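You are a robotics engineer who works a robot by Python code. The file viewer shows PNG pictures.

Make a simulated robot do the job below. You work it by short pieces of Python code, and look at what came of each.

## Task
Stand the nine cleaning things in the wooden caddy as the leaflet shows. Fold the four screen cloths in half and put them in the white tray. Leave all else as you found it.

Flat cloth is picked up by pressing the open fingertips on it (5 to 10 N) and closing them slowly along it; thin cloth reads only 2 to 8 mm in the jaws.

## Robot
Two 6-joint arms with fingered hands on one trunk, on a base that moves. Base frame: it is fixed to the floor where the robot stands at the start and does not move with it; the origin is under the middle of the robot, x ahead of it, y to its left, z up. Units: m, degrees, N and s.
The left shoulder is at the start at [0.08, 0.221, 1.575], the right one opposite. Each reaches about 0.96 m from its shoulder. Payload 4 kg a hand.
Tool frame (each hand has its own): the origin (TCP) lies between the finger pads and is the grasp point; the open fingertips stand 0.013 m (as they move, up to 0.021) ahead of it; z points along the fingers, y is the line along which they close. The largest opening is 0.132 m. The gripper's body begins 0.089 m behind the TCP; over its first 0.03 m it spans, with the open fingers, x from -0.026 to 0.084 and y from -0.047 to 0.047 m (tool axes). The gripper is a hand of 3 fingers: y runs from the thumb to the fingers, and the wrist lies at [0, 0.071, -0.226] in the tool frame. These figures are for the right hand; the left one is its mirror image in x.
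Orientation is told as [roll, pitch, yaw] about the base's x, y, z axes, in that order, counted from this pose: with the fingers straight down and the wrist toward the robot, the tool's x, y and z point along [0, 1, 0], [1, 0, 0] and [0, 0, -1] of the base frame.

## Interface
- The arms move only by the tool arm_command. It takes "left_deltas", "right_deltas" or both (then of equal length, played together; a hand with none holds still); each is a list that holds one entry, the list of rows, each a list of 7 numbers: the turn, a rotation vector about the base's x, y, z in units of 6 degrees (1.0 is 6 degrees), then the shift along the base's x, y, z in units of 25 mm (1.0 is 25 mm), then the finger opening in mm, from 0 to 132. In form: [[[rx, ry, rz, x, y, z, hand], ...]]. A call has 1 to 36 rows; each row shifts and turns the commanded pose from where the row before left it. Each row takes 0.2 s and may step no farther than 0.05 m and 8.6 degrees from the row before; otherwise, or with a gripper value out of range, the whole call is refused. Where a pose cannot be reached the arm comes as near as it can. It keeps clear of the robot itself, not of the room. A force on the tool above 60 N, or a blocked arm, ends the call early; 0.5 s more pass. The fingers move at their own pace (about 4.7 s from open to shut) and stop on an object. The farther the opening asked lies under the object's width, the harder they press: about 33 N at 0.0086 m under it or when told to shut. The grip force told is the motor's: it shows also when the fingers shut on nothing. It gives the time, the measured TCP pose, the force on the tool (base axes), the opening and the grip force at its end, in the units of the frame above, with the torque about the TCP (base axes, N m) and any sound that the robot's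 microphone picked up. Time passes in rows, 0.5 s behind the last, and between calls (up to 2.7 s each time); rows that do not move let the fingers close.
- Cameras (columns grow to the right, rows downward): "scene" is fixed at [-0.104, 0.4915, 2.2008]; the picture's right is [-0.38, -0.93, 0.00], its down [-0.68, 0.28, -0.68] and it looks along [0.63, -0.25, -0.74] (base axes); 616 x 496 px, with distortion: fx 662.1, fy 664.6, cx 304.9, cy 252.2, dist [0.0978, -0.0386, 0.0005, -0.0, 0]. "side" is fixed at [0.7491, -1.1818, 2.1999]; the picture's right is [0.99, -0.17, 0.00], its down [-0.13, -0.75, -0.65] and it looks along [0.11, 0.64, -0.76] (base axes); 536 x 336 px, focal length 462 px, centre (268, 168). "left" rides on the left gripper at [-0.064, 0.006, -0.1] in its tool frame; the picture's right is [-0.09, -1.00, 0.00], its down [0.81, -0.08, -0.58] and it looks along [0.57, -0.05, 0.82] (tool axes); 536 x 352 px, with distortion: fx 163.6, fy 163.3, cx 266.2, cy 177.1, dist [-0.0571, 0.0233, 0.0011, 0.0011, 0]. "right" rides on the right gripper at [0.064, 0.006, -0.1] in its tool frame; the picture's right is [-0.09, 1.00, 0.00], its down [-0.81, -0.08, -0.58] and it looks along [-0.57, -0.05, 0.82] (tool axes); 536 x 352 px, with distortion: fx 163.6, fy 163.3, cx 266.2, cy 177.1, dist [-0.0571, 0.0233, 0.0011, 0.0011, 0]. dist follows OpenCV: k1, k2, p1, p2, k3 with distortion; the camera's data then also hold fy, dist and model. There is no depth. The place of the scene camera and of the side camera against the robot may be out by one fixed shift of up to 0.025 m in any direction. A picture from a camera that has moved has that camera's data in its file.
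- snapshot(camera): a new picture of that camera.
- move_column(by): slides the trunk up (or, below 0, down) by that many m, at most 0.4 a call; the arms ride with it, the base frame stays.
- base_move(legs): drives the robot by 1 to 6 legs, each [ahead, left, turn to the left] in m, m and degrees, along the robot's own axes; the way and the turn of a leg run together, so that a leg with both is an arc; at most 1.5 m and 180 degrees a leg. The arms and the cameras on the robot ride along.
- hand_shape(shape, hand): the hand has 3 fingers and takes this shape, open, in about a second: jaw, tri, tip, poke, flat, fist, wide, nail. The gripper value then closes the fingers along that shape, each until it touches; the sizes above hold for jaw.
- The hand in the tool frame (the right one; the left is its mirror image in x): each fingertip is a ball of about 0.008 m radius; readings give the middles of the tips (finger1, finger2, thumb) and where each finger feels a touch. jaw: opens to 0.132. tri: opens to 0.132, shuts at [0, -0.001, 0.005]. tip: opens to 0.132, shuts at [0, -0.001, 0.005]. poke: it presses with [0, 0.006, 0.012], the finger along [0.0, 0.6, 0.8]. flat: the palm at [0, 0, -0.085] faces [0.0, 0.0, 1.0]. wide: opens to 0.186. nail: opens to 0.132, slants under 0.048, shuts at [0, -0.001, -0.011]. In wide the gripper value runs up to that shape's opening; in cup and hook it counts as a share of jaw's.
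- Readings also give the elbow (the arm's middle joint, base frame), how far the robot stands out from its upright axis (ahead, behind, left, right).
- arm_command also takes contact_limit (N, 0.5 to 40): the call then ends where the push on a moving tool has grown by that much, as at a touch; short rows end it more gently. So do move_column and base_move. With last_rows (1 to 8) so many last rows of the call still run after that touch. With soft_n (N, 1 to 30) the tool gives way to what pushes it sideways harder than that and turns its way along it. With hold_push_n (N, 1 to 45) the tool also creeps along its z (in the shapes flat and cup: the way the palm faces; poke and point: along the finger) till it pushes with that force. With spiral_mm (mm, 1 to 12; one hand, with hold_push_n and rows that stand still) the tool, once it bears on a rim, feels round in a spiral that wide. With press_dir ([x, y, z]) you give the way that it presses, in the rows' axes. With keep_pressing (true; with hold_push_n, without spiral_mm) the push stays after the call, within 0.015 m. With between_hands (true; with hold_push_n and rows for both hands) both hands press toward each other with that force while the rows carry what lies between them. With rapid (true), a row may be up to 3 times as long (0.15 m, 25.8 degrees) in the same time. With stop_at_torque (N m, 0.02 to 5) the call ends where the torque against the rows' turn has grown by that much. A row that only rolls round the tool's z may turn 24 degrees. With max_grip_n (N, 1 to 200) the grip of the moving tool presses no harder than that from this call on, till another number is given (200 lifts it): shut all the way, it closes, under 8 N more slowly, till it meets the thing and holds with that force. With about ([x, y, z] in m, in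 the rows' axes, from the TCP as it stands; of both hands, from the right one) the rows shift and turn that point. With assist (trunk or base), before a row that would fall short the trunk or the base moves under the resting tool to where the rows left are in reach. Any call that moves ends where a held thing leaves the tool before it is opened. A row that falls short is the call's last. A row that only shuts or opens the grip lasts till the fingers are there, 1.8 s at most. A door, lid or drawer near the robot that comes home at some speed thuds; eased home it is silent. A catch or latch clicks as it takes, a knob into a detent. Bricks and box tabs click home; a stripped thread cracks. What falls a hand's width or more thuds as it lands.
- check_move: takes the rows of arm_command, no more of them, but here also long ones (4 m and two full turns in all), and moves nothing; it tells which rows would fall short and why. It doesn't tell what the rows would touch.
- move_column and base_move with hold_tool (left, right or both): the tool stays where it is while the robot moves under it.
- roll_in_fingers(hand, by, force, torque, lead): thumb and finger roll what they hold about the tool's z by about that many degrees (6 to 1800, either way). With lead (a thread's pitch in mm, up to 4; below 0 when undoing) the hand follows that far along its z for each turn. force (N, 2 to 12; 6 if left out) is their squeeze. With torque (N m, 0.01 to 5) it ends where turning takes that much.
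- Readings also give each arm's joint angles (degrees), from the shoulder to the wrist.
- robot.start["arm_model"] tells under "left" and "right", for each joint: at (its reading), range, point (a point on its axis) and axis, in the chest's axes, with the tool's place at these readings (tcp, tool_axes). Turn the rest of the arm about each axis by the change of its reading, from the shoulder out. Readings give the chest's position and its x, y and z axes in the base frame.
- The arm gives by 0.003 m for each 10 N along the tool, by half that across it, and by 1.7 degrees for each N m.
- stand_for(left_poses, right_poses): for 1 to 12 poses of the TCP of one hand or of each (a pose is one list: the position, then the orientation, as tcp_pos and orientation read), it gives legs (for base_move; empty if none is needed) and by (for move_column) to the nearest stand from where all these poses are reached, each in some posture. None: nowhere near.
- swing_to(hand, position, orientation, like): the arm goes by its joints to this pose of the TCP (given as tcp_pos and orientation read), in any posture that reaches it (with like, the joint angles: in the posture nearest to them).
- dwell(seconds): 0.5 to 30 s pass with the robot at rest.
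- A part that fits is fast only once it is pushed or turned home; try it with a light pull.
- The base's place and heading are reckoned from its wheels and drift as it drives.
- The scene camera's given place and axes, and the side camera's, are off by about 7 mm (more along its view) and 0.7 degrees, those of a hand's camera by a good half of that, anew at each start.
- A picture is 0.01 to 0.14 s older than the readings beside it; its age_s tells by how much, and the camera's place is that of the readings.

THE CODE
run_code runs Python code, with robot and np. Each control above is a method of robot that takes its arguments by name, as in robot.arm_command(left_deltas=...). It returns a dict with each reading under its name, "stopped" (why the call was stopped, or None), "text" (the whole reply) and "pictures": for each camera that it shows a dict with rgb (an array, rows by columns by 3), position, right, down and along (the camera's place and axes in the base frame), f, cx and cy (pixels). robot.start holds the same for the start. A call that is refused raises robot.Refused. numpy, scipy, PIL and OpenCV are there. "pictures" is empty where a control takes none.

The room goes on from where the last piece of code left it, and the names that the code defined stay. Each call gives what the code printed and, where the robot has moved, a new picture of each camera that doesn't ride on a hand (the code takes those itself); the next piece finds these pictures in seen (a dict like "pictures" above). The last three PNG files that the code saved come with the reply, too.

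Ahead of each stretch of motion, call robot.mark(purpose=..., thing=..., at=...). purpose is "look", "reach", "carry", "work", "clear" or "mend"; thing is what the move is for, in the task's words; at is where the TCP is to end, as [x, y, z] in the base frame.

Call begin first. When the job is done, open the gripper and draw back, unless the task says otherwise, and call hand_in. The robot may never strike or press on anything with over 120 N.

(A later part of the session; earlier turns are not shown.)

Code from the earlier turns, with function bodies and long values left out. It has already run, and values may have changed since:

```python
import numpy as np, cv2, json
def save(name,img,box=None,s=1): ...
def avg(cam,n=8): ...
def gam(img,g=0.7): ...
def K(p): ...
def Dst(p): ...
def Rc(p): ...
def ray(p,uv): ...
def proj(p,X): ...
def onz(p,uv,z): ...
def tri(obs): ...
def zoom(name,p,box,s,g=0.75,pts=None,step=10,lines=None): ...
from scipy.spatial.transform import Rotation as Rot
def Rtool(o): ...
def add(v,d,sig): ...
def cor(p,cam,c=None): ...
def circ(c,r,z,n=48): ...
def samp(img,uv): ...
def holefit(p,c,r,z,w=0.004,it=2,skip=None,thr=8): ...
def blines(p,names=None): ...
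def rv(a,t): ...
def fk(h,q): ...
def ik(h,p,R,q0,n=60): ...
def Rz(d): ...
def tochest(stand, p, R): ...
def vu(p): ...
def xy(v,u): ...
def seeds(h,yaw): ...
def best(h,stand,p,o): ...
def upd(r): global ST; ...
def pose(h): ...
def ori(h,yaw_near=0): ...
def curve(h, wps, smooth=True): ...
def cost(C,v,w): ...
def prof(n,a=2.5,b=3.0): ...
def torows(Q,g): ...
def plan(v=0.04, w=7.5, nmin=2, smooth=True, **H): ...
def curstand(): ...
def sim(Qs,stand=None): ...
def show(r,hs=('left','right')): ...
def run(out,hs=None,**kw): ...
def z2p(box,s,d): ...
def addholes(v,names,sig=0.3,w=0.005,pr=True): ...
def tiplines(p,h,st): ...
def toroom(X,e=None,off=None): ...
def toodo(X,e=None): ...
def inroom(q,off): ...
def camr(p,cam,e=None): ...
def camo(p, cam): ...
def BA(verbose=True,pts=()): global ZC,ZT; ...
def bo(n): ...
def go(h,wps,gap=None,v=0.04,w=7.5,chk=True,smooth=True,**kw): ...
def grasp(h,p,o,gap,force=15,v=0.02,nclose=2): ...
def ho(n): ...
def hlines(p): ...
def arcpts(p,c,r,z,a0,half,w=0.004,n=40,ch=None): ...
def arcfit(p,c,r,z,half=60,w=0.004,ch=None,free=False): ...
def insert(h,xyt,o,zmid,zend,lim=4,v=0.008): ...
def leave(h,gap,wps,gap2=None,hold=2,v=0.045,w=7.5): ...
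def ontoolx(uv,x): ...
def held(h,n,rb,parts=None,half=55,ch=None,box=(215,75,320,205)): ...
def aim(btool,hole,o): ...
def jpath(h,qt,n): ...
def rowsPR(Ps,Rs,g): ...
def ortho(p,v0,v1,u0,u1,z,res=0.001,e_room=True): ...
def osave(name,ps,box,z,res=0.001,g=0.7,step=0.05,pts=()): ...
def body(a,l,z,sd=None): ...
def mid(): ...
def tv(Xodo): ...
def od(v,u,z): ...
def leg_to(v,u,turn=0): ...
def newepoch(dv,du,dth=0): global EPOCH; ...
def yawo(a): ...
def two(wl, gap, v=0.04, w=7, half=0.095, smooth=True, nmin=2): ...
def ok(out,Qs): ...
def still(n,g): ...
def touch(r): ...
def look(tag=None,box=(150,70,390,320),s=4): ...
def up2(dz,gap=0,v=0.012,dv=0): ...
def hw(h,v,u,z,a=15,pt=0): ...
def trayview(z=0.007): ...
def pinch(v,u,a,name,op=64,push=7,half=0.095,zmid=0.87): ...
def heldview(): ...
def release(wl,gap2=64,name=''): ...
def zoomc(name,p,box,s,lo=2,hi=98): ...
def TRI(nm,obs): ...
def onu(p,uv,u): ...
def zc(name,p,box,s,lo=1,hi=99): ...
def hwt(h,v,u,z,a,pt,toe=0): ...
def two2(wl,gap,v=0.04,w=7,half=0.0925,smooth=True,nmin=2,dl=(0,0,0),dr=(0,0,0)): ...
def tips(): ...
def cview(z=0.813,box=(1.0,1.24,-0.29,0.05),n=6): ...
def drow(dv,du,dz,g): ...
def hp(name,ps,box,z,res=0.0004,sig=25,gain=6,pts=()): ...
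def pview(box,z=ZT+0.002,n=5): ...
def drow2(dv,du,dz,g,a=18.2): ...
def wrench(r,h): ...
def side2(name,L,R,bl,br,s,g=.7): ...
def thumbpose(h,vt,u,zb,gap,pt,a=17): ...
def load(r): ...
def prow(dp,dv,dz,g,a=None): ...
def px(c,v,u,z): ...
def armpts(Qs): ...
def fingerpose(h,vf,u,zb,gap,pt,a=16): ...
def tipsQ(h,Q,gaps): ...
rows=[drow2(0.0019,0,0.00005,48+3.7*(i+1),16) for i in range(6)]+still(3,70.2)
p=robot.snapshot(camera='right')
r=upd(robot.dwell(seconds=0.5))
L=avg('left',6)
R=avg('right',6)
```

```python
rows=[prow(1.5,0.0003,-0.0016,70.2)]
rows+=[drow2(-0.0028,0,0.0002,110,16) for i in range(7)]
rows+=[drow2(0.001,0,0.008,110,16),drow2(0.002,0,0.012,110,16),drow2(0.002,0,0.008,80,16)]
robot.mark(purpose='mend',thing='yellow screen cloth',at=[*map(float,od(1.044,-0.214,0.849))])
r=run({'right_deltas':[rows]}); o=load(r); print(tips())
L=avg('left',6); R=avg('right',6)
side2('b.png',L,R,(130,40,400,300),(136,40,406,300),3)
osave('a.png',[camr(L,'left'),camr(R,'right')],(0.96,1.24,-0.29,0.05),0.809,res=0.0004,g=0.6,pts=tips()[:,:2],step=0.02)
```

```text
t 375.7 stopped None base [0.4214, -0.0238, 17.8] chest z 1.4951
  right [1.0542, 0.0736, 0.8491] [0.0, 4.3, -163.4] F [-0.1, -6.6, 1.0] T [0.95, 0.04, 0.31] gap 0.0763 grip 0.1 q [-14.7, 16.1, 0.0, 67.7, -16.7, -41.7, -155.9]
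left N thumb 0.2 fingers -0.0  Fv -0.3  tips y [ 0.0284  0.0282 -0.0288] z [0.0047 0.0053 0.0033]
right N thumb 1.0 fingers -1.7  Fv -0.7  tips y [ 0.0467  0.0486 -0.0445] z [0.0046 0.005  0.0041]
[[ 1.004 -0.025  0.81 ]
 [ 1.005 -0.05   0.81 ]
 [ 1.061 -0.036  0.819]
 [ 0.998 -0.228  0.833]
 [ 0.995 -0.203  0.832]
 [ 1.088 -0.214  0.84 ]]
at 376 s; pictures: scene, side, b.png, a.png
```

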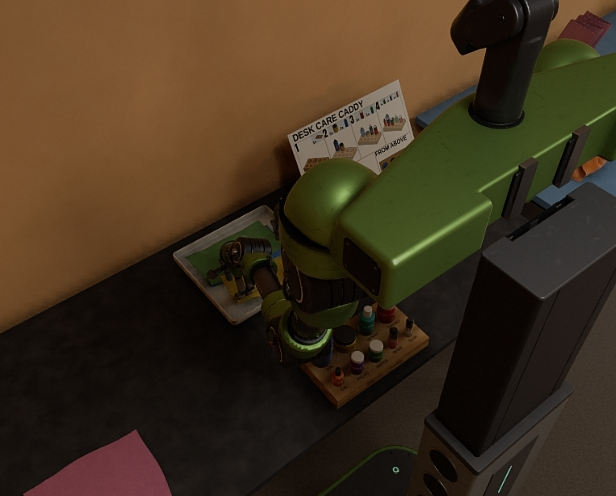

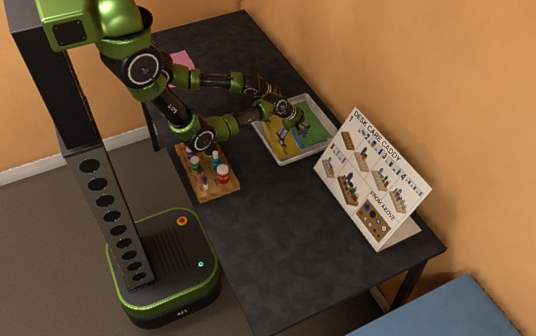

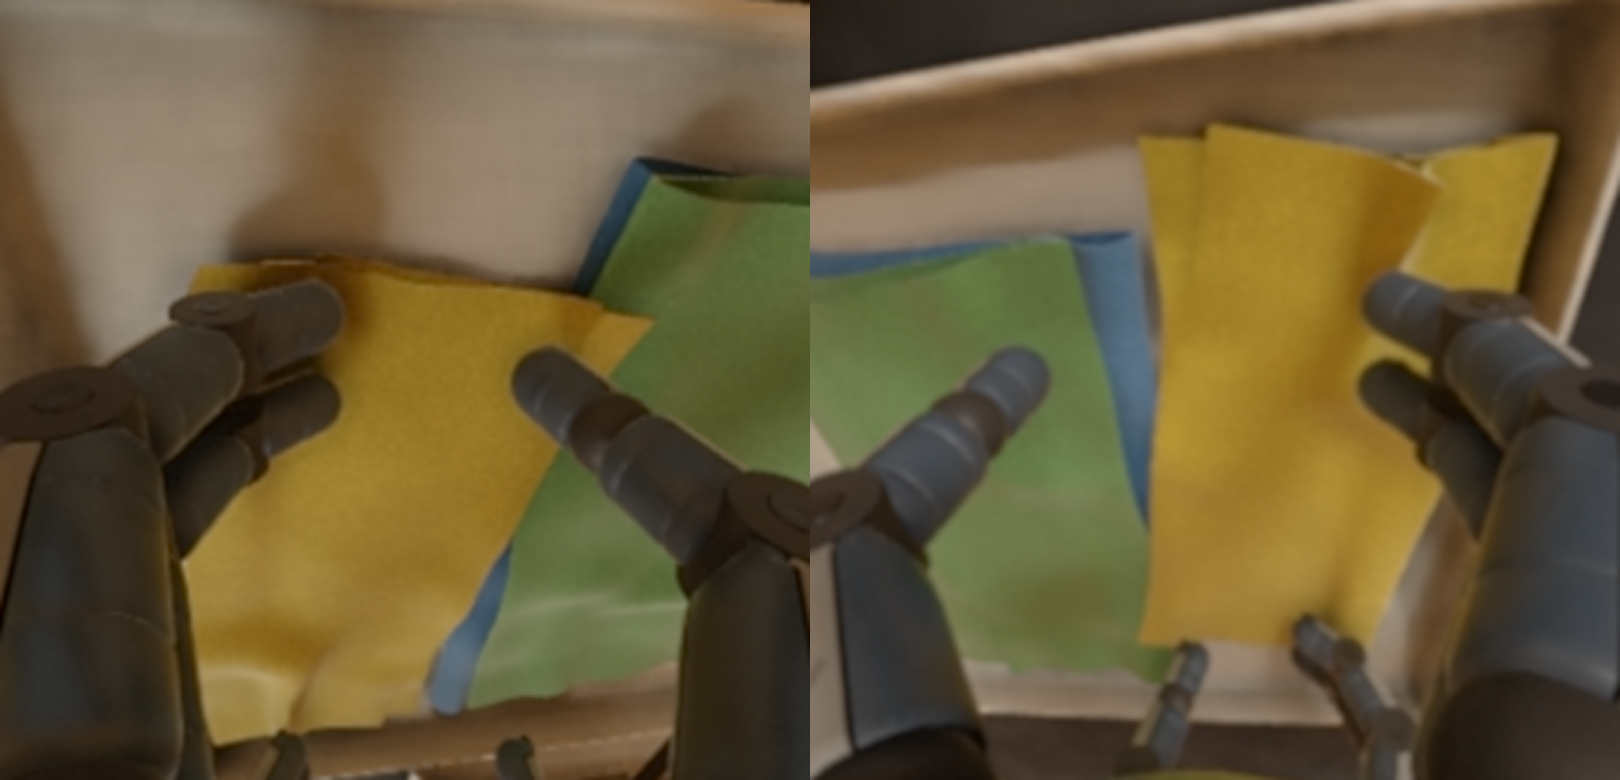

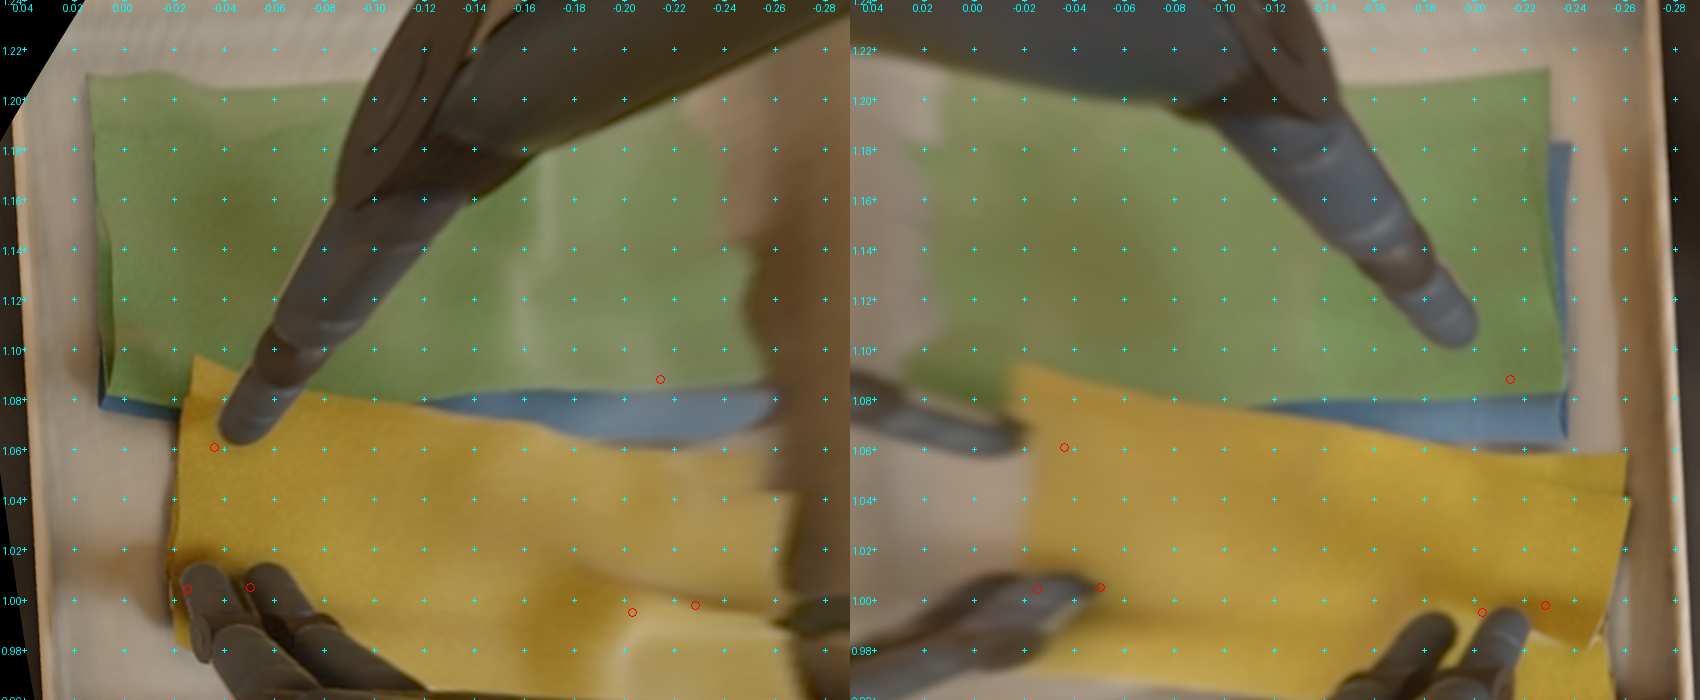

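```python
S=avg('scene',8); D=avg('side',8); L=avg('left',8); R=avg('right',8)
osave('a.png',[camr(L,'left'),camr(R,'right')],(0.92,1.12,-0.29,0.05),0.808,res=0.0004,g=0.6,pts=tips()[:,:2],step=0.02)
osave('b.png',[camr(S,'scene'),camr(D,'side')],(0.92,1.26,-0.30,0.06),0.809,res=0.0005,g=0.6)
zc('c.png',R,(230,65,400,160),9)
```

```text
at 376 s; pictures: a.png, b.png, c.png
```

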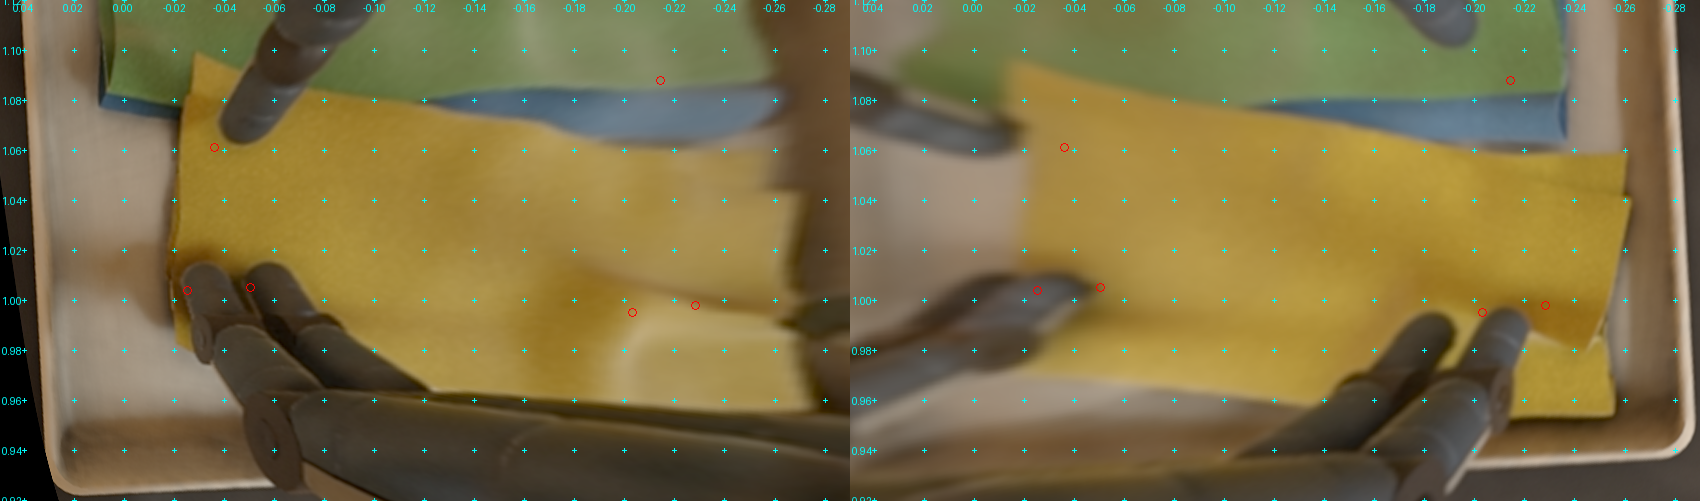

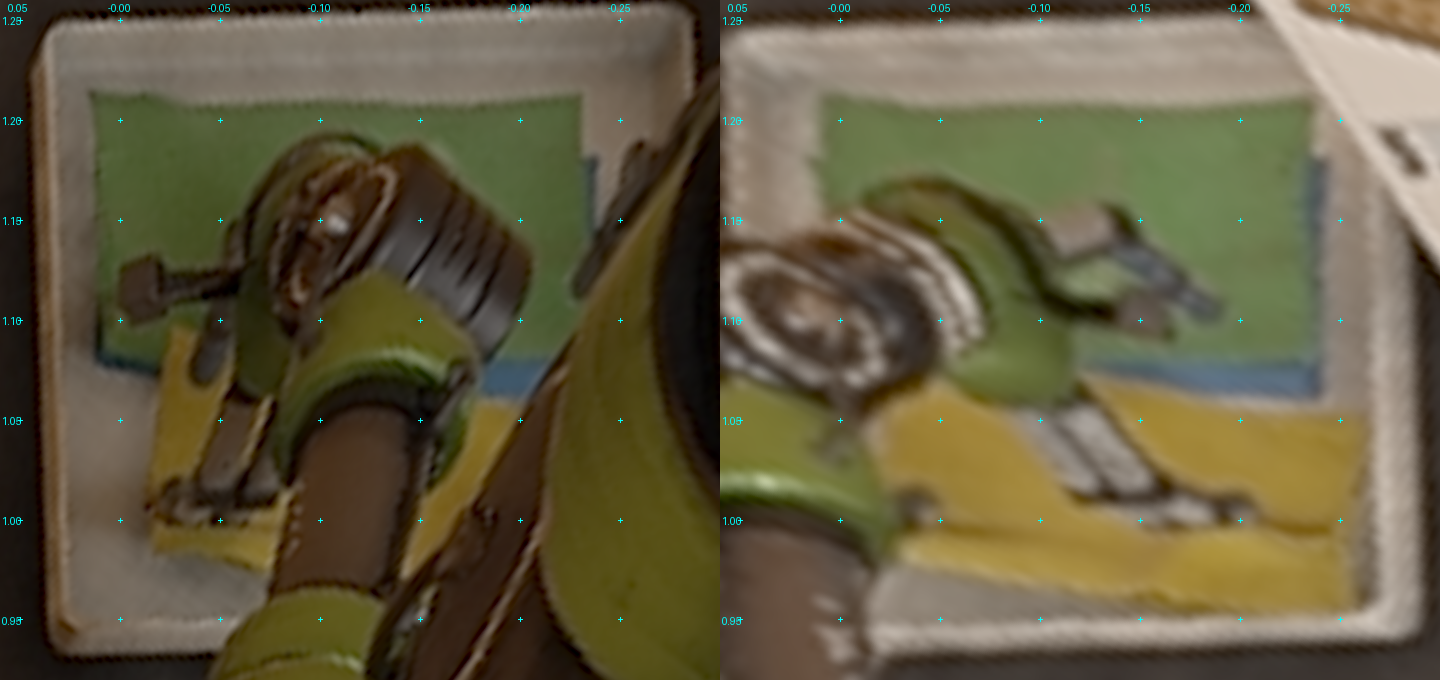

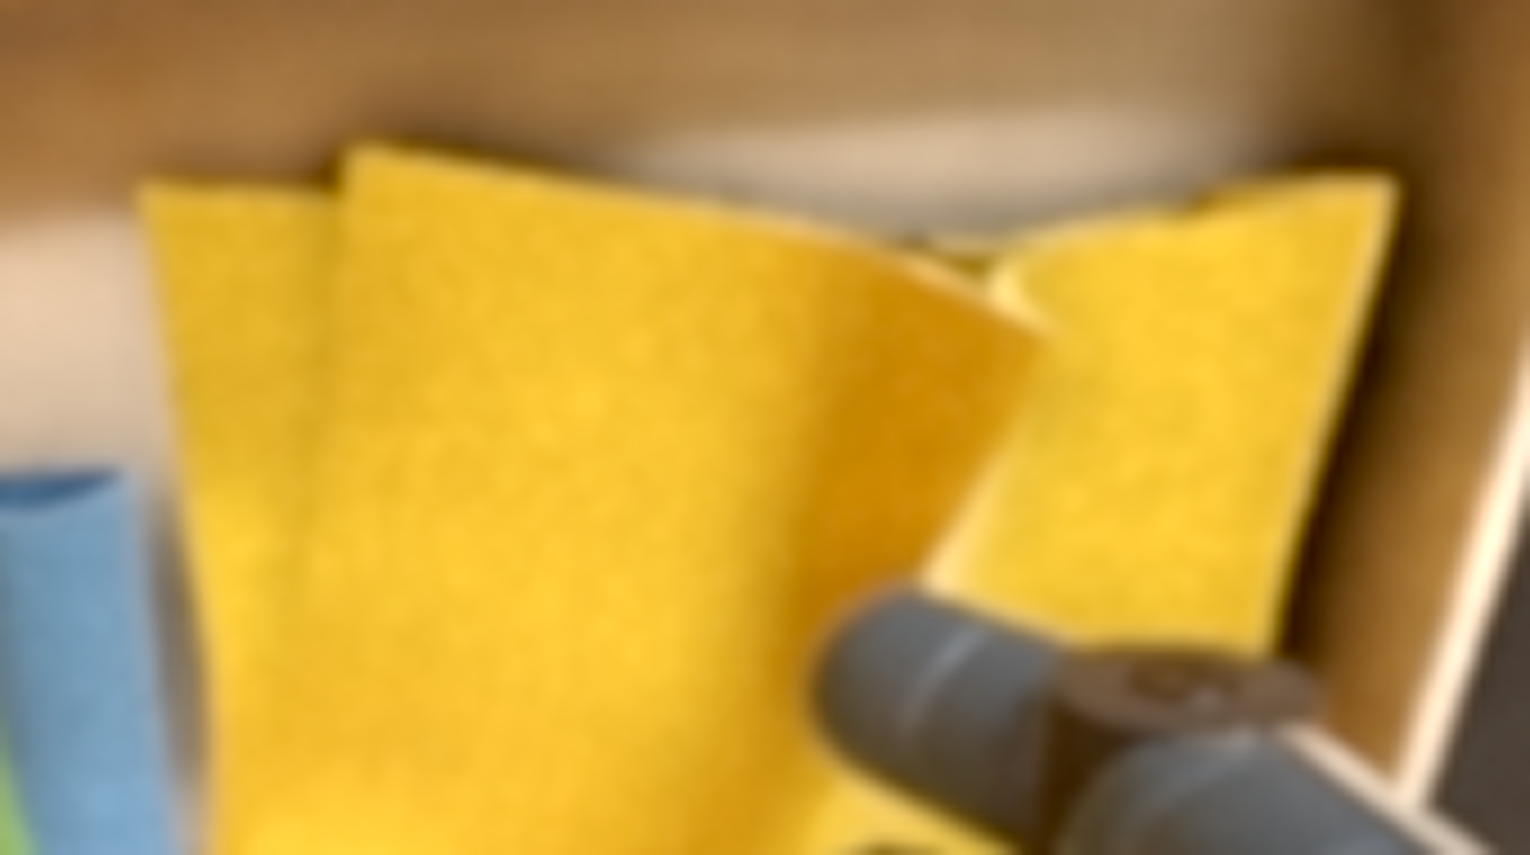

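```python
def gen(h,tip,v,u,zb,gap,pt,roll=0,a=16):
    s=1 if h=='left' else -1; y0=yawo(a)-180*s
    Rm=Rot.from_rotvec(np.radians(roll)*(Rz(yawo(a))@np.array([1,0,0])))*Rot.from_euler('xyz',[0,pt,y0],degrees=True)
    e=Rm.as_euler('xyz',degrees=True); e[2]=y0+((e[2]-y0+180)%360-180)
    t={'thumb':[0,-gap/2000-.009,.0037],'fingers':[0,gap/2000+.008,.005],'tcp':[0,0,0]}[tip]
    return (od(v,u,zb+(0.008 if tip!='tcp' else 0))-Rtool(e)@np.array(t),list(e))
def tipsP(h,w,gap):
    Rm=Rtool(w[1]); return np.array([[*tv(w[0]+Rm@np.array(t)),(w[0]+Rm@np.array(t))[2]-.008] for t in([.012,gap/2000+.008,.005],[-.012,gap/2000+.008,.005],[0,-gap/2000-.009,.004],[0,.071,-.226],[.064*(-1 if h=='left' else 1),.006,-.1])]).round(3)
for pt,ro in((-10,-28),(-6,-28),(-10,-22)):
    wa=gen('left','thumb',0.972,-0.205,0.809,40,pt,ro); print(np.round(wa[1],1)); print(tipsP('left',wa,40))
    wl=[gen('left','fingers',1.003,-0.04,0.835,40,6,-2),gen('left','thumb',0.99,-0.16,0.85,40,pt*0.7,ro*.8),gen('left','thumb',0.972,-0.205,0.828,40,pt,ro),wa]
    ws=gen('right','fingers',1.021,-0.234,0.807,78,10)
    wr=[gen('right','fingers',1.021,-0.234,0.828,78,10),ws]
    out,Qs=plan(v=0.025,w=5,left=(wl,40),right=(wr,80)); sim(Qs); print(robot.check_move(**out)['text'])
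print(tipsP('right',ws,78))
D=avg('side',4); S=avg('scene',4)
def triang(obs):
    A_=np.zeros((3,3)); b=np.zeros(3)
    for c,(x,y) in obs:
        K=np.array([[c['f'],0,c['cx']],[0,c.get('fy',c['f']),c['cy']],[0,0,1]]); n=cv2.undistortPoints(np.array([[[x,y]]],float),K,np.array(c.get('dist',[0]*5),float))[0,0]
        d=np.array(c['right'])*n[0]+np.array(c['down'])*n[1]+np.array(c['along']); d/=np.linalg.norm(d); M=np.eye(3)-np.outer(d,d); A_+=M; b+=M@np.array(c['position'])
    return np.linalg.solve(A_,b)
P_=triang([(S,(288,135)),(D,(356,107))]); print('leaflet top-left',vu(P_))
```

```text
[  28.4   -8.8 -168.3]
[[ 0.916 -0.213  0.822]
 [ 0.915 -0.191  0.811]
 [ 0.972 -0.205  0.809]
 [ 0.911 -0.092  1.024]
 [ 0.954 -0.098  0.874]]
left rows 13 min margin 13 at 4 max err 0.0001 elbow z 1.14 q end [ -25.   17.   60.   16.  -39. -158.]
right rows 13 min margin 16 at 0 max err 0.0001 elbow z 1.15 q end [ -12.   18.   59.  -21.  -30. -152.]
every row is in reach
left fingertips at the last pose, as now bent (base frame): [[0.924, 0.062, 0.819], [0.93, 0.042, 0.83], [0.983, 0.064, 0.817]]
right fingertips at the last pose, as now bent (base frame): [[1.041, 0.038, 0.814], [1.034, 0.061, 0.815], [1.124, 0.075, 0.832]]
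[  28.1   -5.3 -166.4]
[[ 0.915 -0.214  0.819]
 [ 0.915 -0.193  0.807]
 [ 0.972 -0.205  0.809]
 [ 0.895 -0.094  1.02 ]
 [ 0.946 -0.099  0.873]]
left rows 13 min margin 13 at 4 max err 0.0001 elbow z 1.14 q end [ -26.   14.   63.   13.  -35. -154.]
right rows 13 min margin 16 at 0 max err 0.0001 elbow z 1.15 q end [ -12.   18.   59.  -21.  -30. -152.]
every row is in reach
left fingertips at the last pose, as now bent (base frame): [[0.925, 0.06, 0.815], [0.931, 0.04, 0.827], [0.983, 0.064, 0.817]]
right fingertips at the last pose, as now bent (base frame): [[1.041, 0.038, 0.814], [1.034, 0.061, 0.815], [1.124, 0.075, 0.832]]
[  22.3   -9.3 -167.4]
[[ 0.916 -0.214  0.821]
 [ 0.915 -0.192  0.812]
 [ 0.972 -0.205  0.809]
 [ 0.912 -0.115  1.035]
 [ 0.954 -0.105  0.885]]
left rows 13 min margin 14 at 4 max err 0.0001 elbow z 1.14 q end [ -27.   18.   60.    7.  -42. -152.]
right rows 13 min margin 16 at 0 max err 0.0001 elbow z 1.15 q end [ -12.   18.   59.  -21.  -30. -152.]
every row is in reach
left fingertips at the last pose, as now bent (base frame): [[0.925, 0.062, 0.82], [0.931, 0.04, 0.829], [0.983, 0.064, 0.817]]
right fingertips at the last pose, as now bent (base frame): [[1.041, 0.038, 0.814], [1.034, 0.061, 0.815], [1.124, 0.075, 0.832]]
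[[ 1.021 -0.246  0.807]
 [ 1.021 -0.222  0.807]
 [ 1.114 -0.232  0.824]
 [ 0.957 -0.235  1.03 ]
 [ 1.044 -0.298  0.918]]
leaflet top-left [ 1.21873954 -0.34147475]
at 376 s; pictures: scene, side
```

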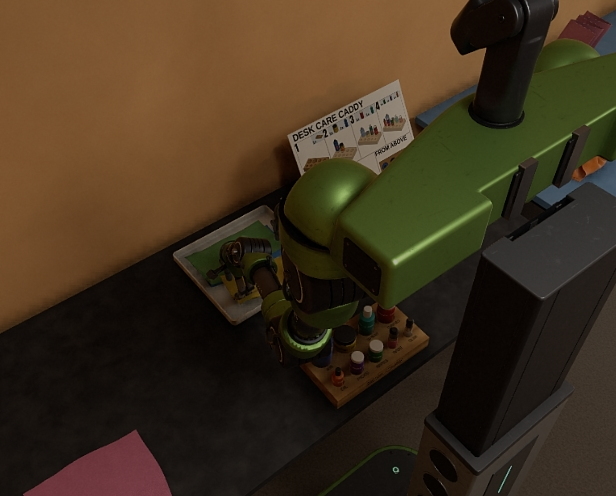

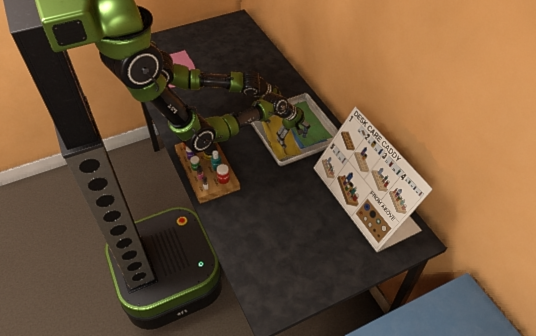

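```python
pt,ro=-11,-26
wa=gen('left','thumb',0.973,-0.203,0.808,40,pt,ro)
wl=[gen('left','fingers',1.003,-0.04,0.838,40,6,-2),gen('left','thumb',0.995,-0.15,0.853,40,pt*0.7,ro*.8),gen('left','thumb',0.973,-0.203,0.832,40,pt,ro),gen('left','thumb',0.973,-0.203,0.82,40,pt,ro),wa]
ws=gen('right','fingers',1.021,-0.233,0.8072,78,10)
wr=[gen('right','fingers',1.021,-0.233,0.83,78,10),gen('right','fingers',1.021,-0.233,0.82,78,10),ws]
out,Qs=plan(v=0.022,w=5,left=(wl,40),right=(wr,80)); sim(Qs); ok(out,Qs)
for x,y in zip(Qs['left'],Qs['right']):
    t=tipsP('left',(x[:3],x[3:]),40); s=tipsP('right',(y[:3],y[3:]),78); print(t[1],t[2],'|',s[1])
```

```text
left rows 14 min margin 12 at 5 max err 0.0001 elbow z 1.14 q end [ -25.   18.   59.   14.  -40. -157.]
right rows 14 min margin 16 at 0 max err 0.0001 elbow z 1.15 q end [ -12.   18.   59.  -22.  -30. -152.]
[ 1.004 -0.025  0.81 ] [ 1.061 -0.036  0.819] | [ 0.997 -0.204  0.833]
[ 1.004 -0.026  0.816] [ 1.061 -0.036  0.825] | [ 0.998 -0.204  0.833]
[ 1.004 -0.027  0.831] [ 1.06  -0.037  0.839] | [ 1.    -0.206  0.832]
[ 0.998 -0.036  0.843] [ 1.055 -0.047  0.849] | [ 1.004 -0.209  0.832]
[ 0.987 -0.053  0.848] [ 1.044 -0.064  0.851] | [ 1.008 -0.212  0.832]
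[ 0.975 -0.071  0.85 ] [ 1.032 -0.083  0.853] | [ 1.011 -0.214  0.831]
[ 0.964 -0.089  0.852] [ 1.021 -0.101  0.853] | [ 1.015 -0.217  0.831]
[ 0.954 -0.108  0.854] [ 1.011 -0.12   0.853] | [ 1.019 -0.22   0.83 ]
[ 0.943 -0.127  0.854] [ 1.    -0.139  0.853] | [ 1.021 -0.221  0.828]
[ 0.934 -0.146  0.854] [ 0.991 -0.159  0.852] | [ 1.021 -0.221  0.823]
[ 0.926 -0.165  0.851] [ 0.983 -0.178  0.848] | [ 1.021 -0.221  0.819]
[ 0.919 -0.183  0.843] [ 0.975 -0.197  0.84 ] | [ 1.021 -0.221  0.815]
[ 0.917 -0.189  0.828] [ 0.973 -0.203  0.824] | [ 1.021 -0.221  0.811]
[ 0.917 -0.189  0.816] [ 0.973 -0.203  0.812] | [ 1.021 -0.221  0.808]
[ 0.917 -0.189  0.811] [ 0.973 -0.203  0.808] | [ 1.021 -0.221  0.807]
at 376 s; pictures: scene, side
```

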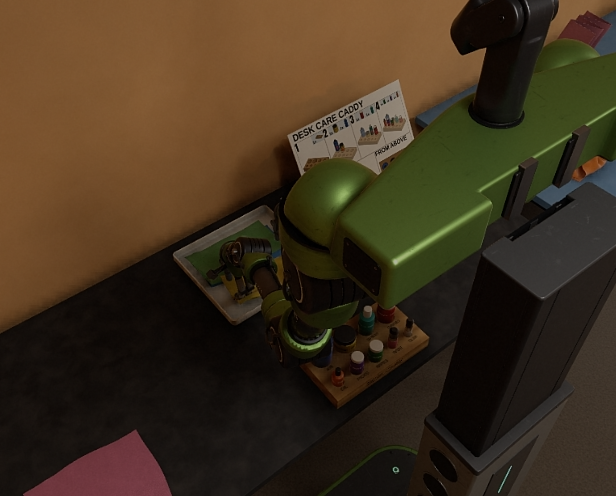

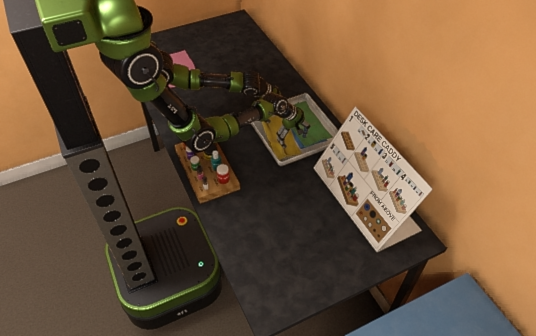

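```python
out['left_deltas'][0]+=still(2,40); out['right_deltas'][0]+=still(2,80)
robot.mark(purpose='mend',thing='yellow screen cloth',at=[*map(float,ws[0])])
r=run(out); print(r['left_mean force'],r['right_mean force']); print(tips())
L=avg('left',6); R=avg('right',6)
side2('b.png',L,R,(130,40,400,300),(136,40,406,300),3)
osave('a.png',[camr(R,'right')],(0.92,1.12,-0.29,0.05),0.808,res=0.0003,g=0.6,pts=tips()[:,:2],step=0.02)
```

```text
t 379.1 stopped None base [0.4214, -0.0238, 17.7] chest z 1.4952
  left [0.9555, 0.0619, 0.8246] [26.3, -10.1, -168.2] F [0.2, -0.5, 0.6] T [0.08, 0.03, -0.01] gap 0.0401 grip 0.1 q [-25.2, 17.0, 0.0, 60.6, 13.3, -41.2, -156.3]
  right [1.0806, 0.063, 0.8288] [0.0, 10.0, -163.4] F [0.5, -6.5, 2.9] T [0.81, 0.2, 0.44] gap 0.0806 grip 0.0 q [-12.6, 17.0, 0.0, 61.1, -21.0, -30.5, -152.8]
[0.42, 0.01, 0.11] [0.42, -6.56, 2.73]
[[ 0.916 -0.189  0.812]
 [ 0.917 -0.211  0.822]
 [ 0.973 -0.203  0.809]
 [ 1.02  -0.244  0.808]
 [ 1.02  -0.222  0.806]
 [ 1.115 -0.231  0.826]]
at 379 s; pictures: scene, side, b.png, a.png
```

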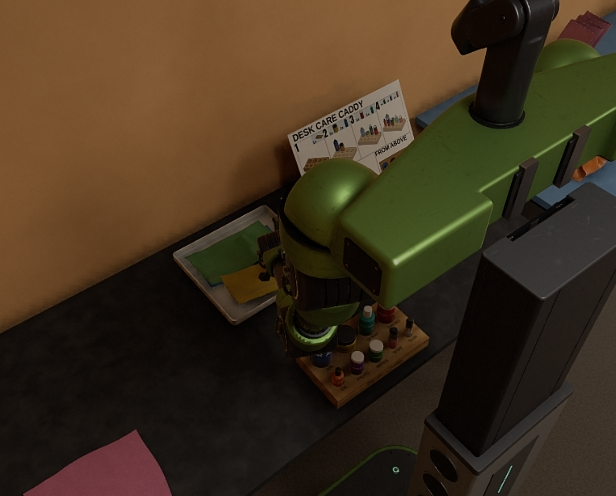

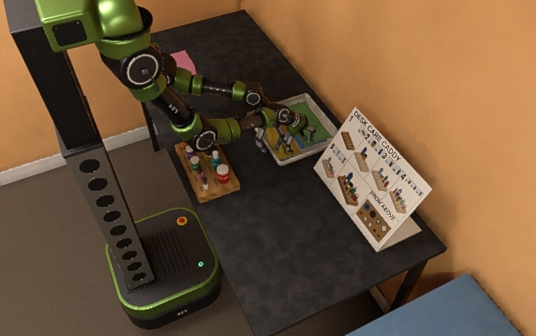

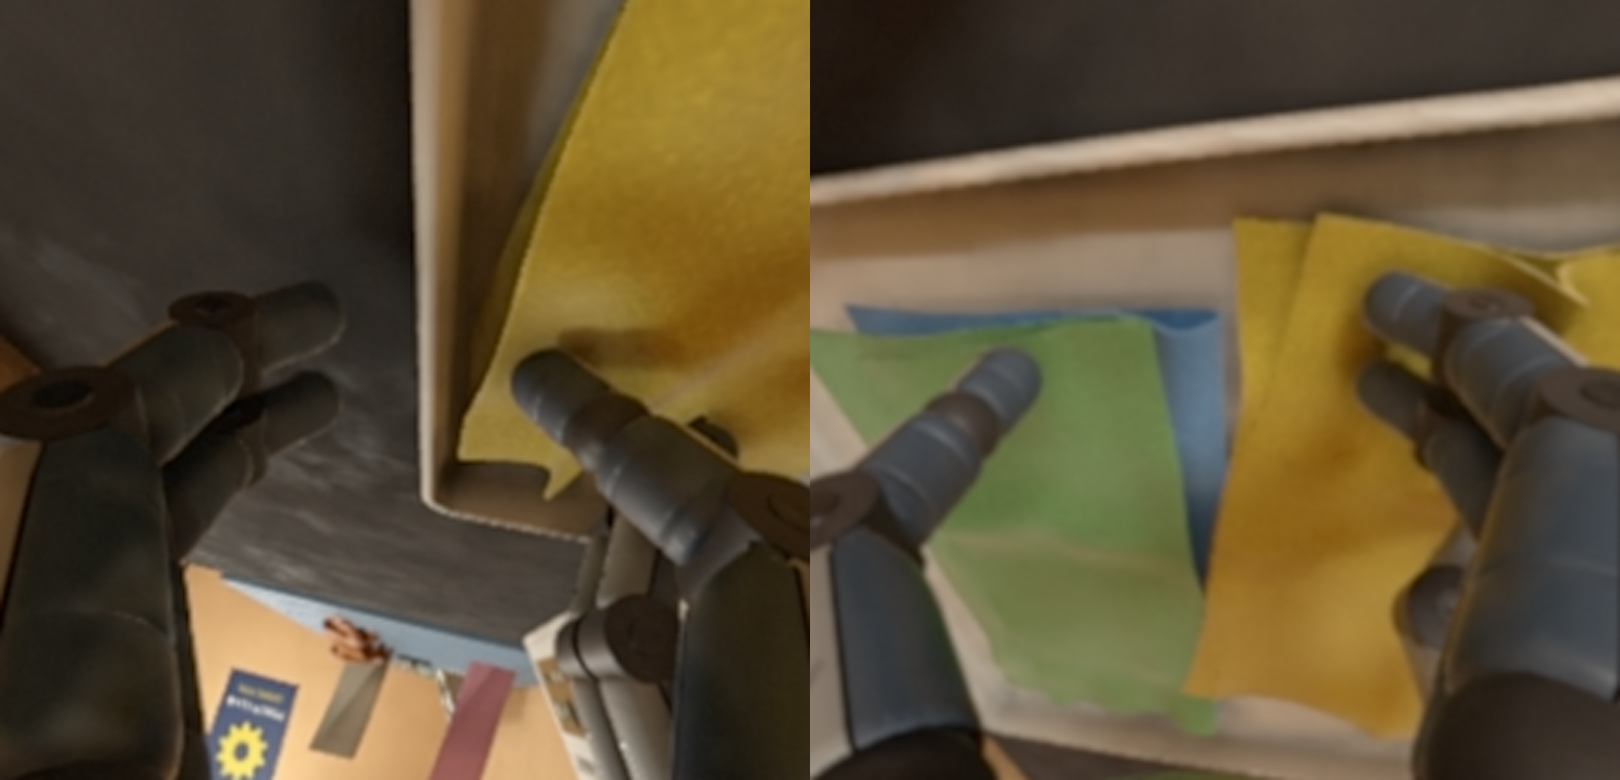

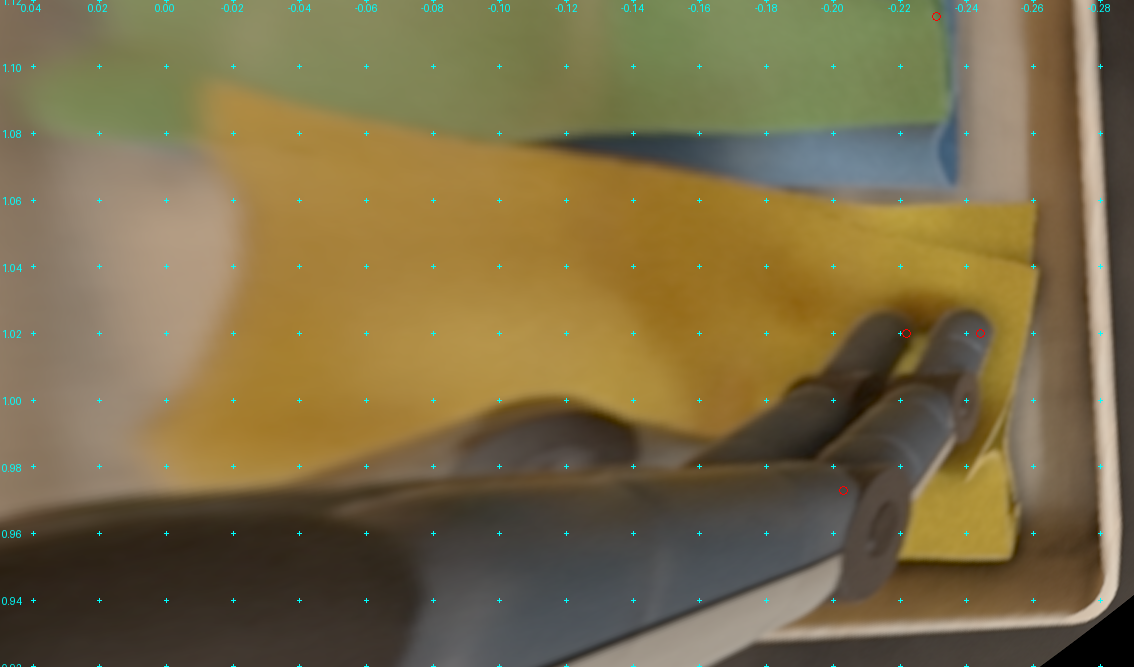

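```python
r=run({'left_deltas':[[drow(0,0,-0.003,40),drow(0,0,-0.0022,40)]+still(2,40)]}); print(r['left_mean force'],r['right_mean force']); print(tips())
if r['left_mean force'][2]>2.5:
    rows=[drow2(0.002,0,-0.0006,80,16)]+[drow2(0.0037,0,0,80,16) for i in range(6)]+still(2,80)
    robot.mark(purpose='mend',thing='yellow screen cloth',at=[*map(float,od(1.09,-0.233,0.828))])
    r=run({'right_deltas':[rows]}); print(r['left_mean force'],r['right_mean force']); print(tips())
L=avg('left',6); R=avg('right',6)
side2('b.png',L,R,(130,40,400,300),(136,40,406,300),3)
osave('a.png',[camr(R,'right')],(0.92,1.12,-0.29,0.05),0.808,res=0.0003,g=0.6,pts=tips()[:,:2],step=0.02)
```

```text
t 380.5 stopped None base [0.4214, -0.0238, 17.8] chest z 1.4952
  left [0.9572, 0.0622, 0.8237] [26.4, -9.4, -168.1] F [-1.1, 0.9, 10.0] T [0.12, -0.21, 0.03] gap 0.0382 grip 0.2 q [-25.2, 17.1, 0.0, 60.1, 13.2, -40.2, -156.4]
[-0.2, 1.07, 9.22] [0.54, -6.48, 2.03]
[[ 0.918 -0.189  0.811]
 [ 0.918 -0.211  0.821]
 [ 0.972 -0.203  0.808]
 [ 1.02  -0.244  0.808]
 [ 1.02  -0.221  0.806]
 [ 1.114 -0.231  0.826]]
t 382.5 stopped None base [0.4214, -0.0238, 17.8] chest z 1.4952
  right [1.103, 0.0692, 0.8286] [0.0, 9.9, -163.4] F [-1.5, -6.5, 2.9] T [0.88, 0.1, 0.41] gap 0.0804 grip 0.1 q [-11.8, 21.9, 0.0, 53.7, -21.4, -28.0, -152.4]
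[-2.17, -0.49, 11.69] [-1.28, -6.35, 2.44]
[[ 0.917 -0.189  0.811]
 [ 0.918 -0.211  0.821]
 [ 0.976 -0.203  0.808]
 [ 1.044 -0.245  0.807]
 [ 1.042 -0.221  0.807]
 [ 1.138 -0.231  0.826]]
at 383 s; pictures: scene, side, b.png, a.png
```

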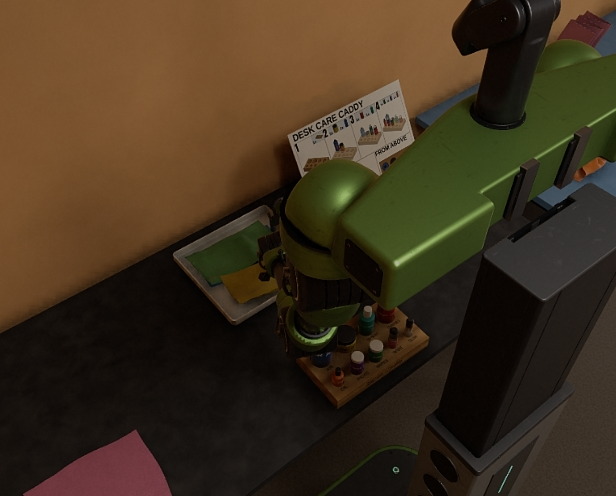

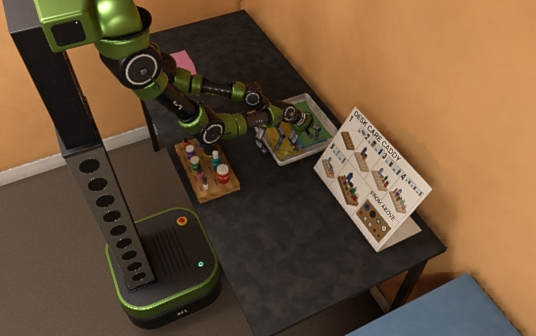

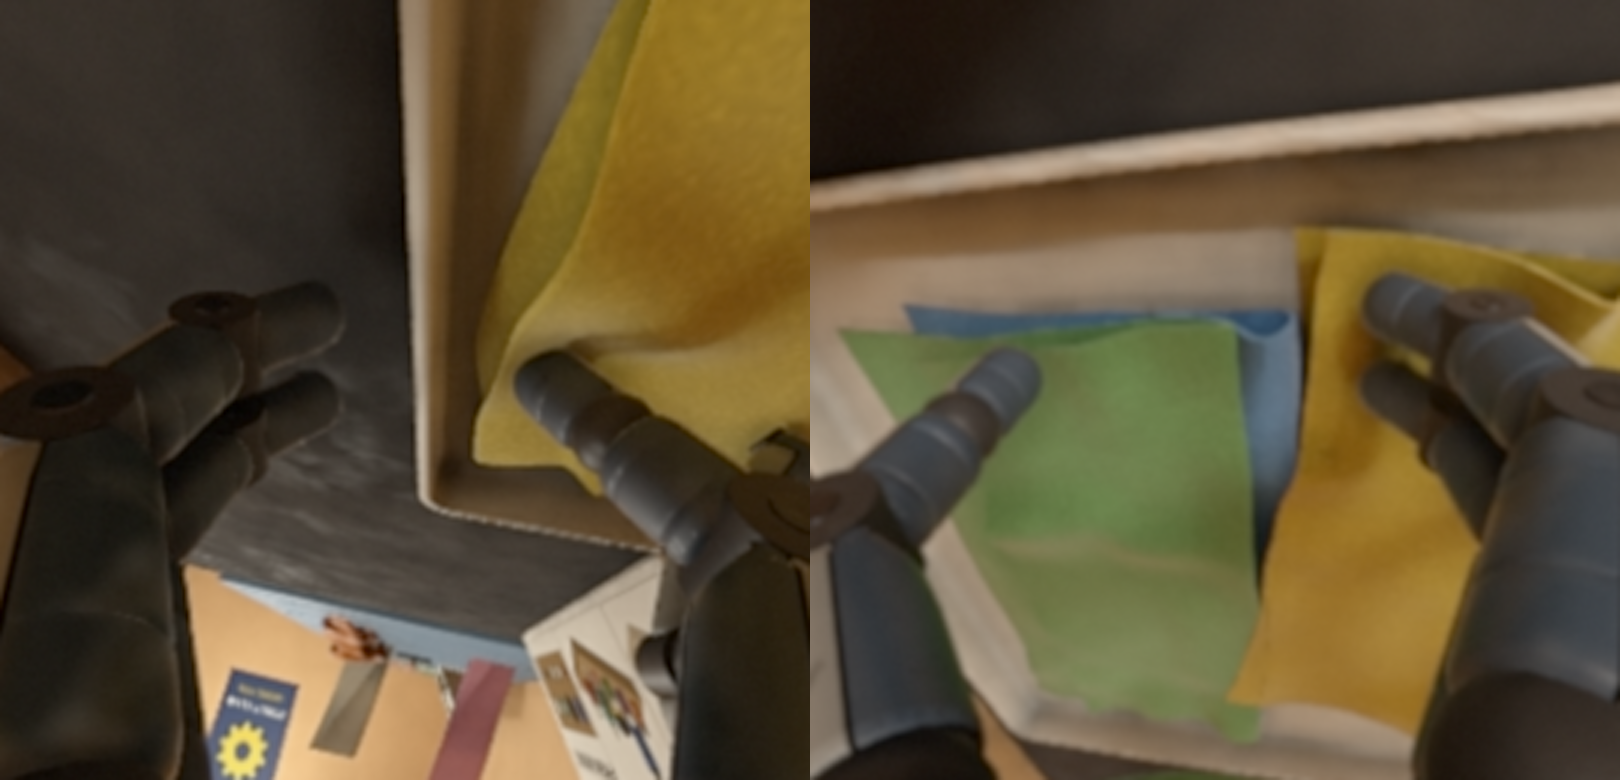

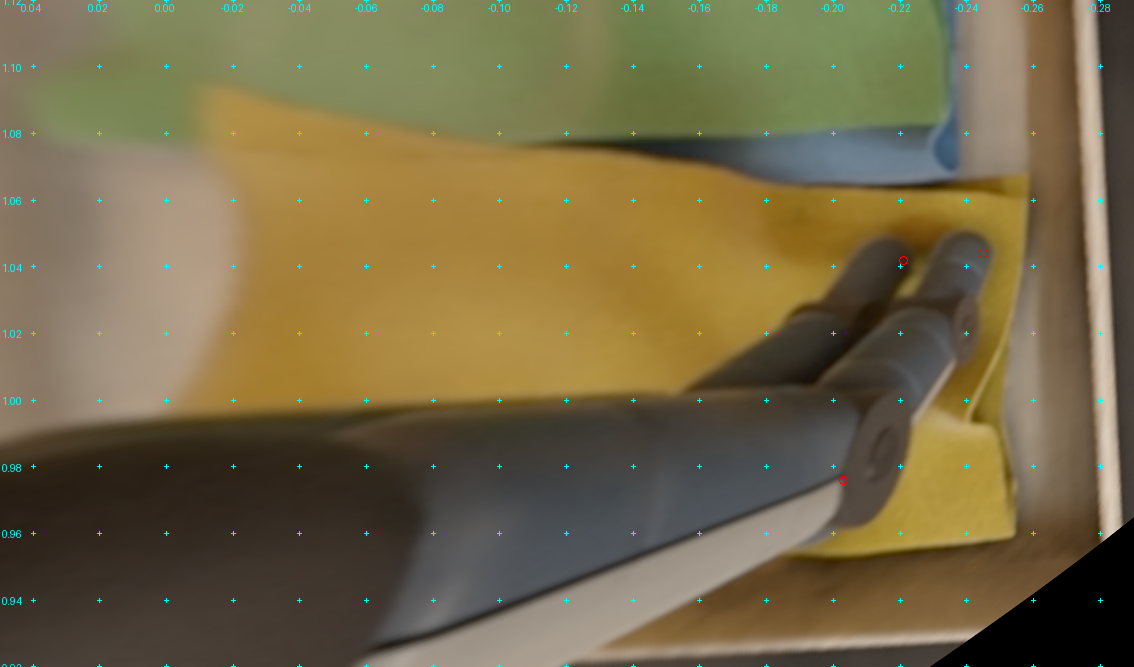

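```python
rows=[drow2(0.003,0,0,80,16),drow2(0.003,0,0,80,16),drow2(0.002,0,0,80,16)]+still(1,80)
r=run({'right_deltas':[rows]}); print(tips())
L=avg('left',8); R=avg('right',8); D=avg('side',10)
side2('b.png',L,R,(230,40,450,260),(236,60,456,280),3.5)
osave('a.png',[camr(R,'right')],(0.92,1.12,-0.29,0.05),0.808,res=0.0003,g=0.6,pts=tips()[:,:2],step=0.02)
zoom('c.png',D,(250,105,330,170),12,step=0)
```

```text
t 383.9 stopped None base [0.4214, -0.0238, 17.8] chest z 1.4951
  right [1.1106, 0.0715, 0.8287] [0.0, 9.9, -163.4] F [-1.2, -6.9, 3.0] T [0.9, 0.11, 0.42] gap 0.0797 grip 0.1 q [-11.6, 23.6, 0.0, 51.1, -21.8, -27.1, -152.1]
[[ 0.918 -0.189  0.811]
 [ 0.918 -0.211  0.821]
 [ 0.976 -0.203  0.808]
 [ 1.05  -0.245  0.807]
 [ 1.052 -0.22   0.808]
 [ 1.146 -0.231  0.826]]
at 384 s; pictures: scene, side, b.png, a.png, c.png
```

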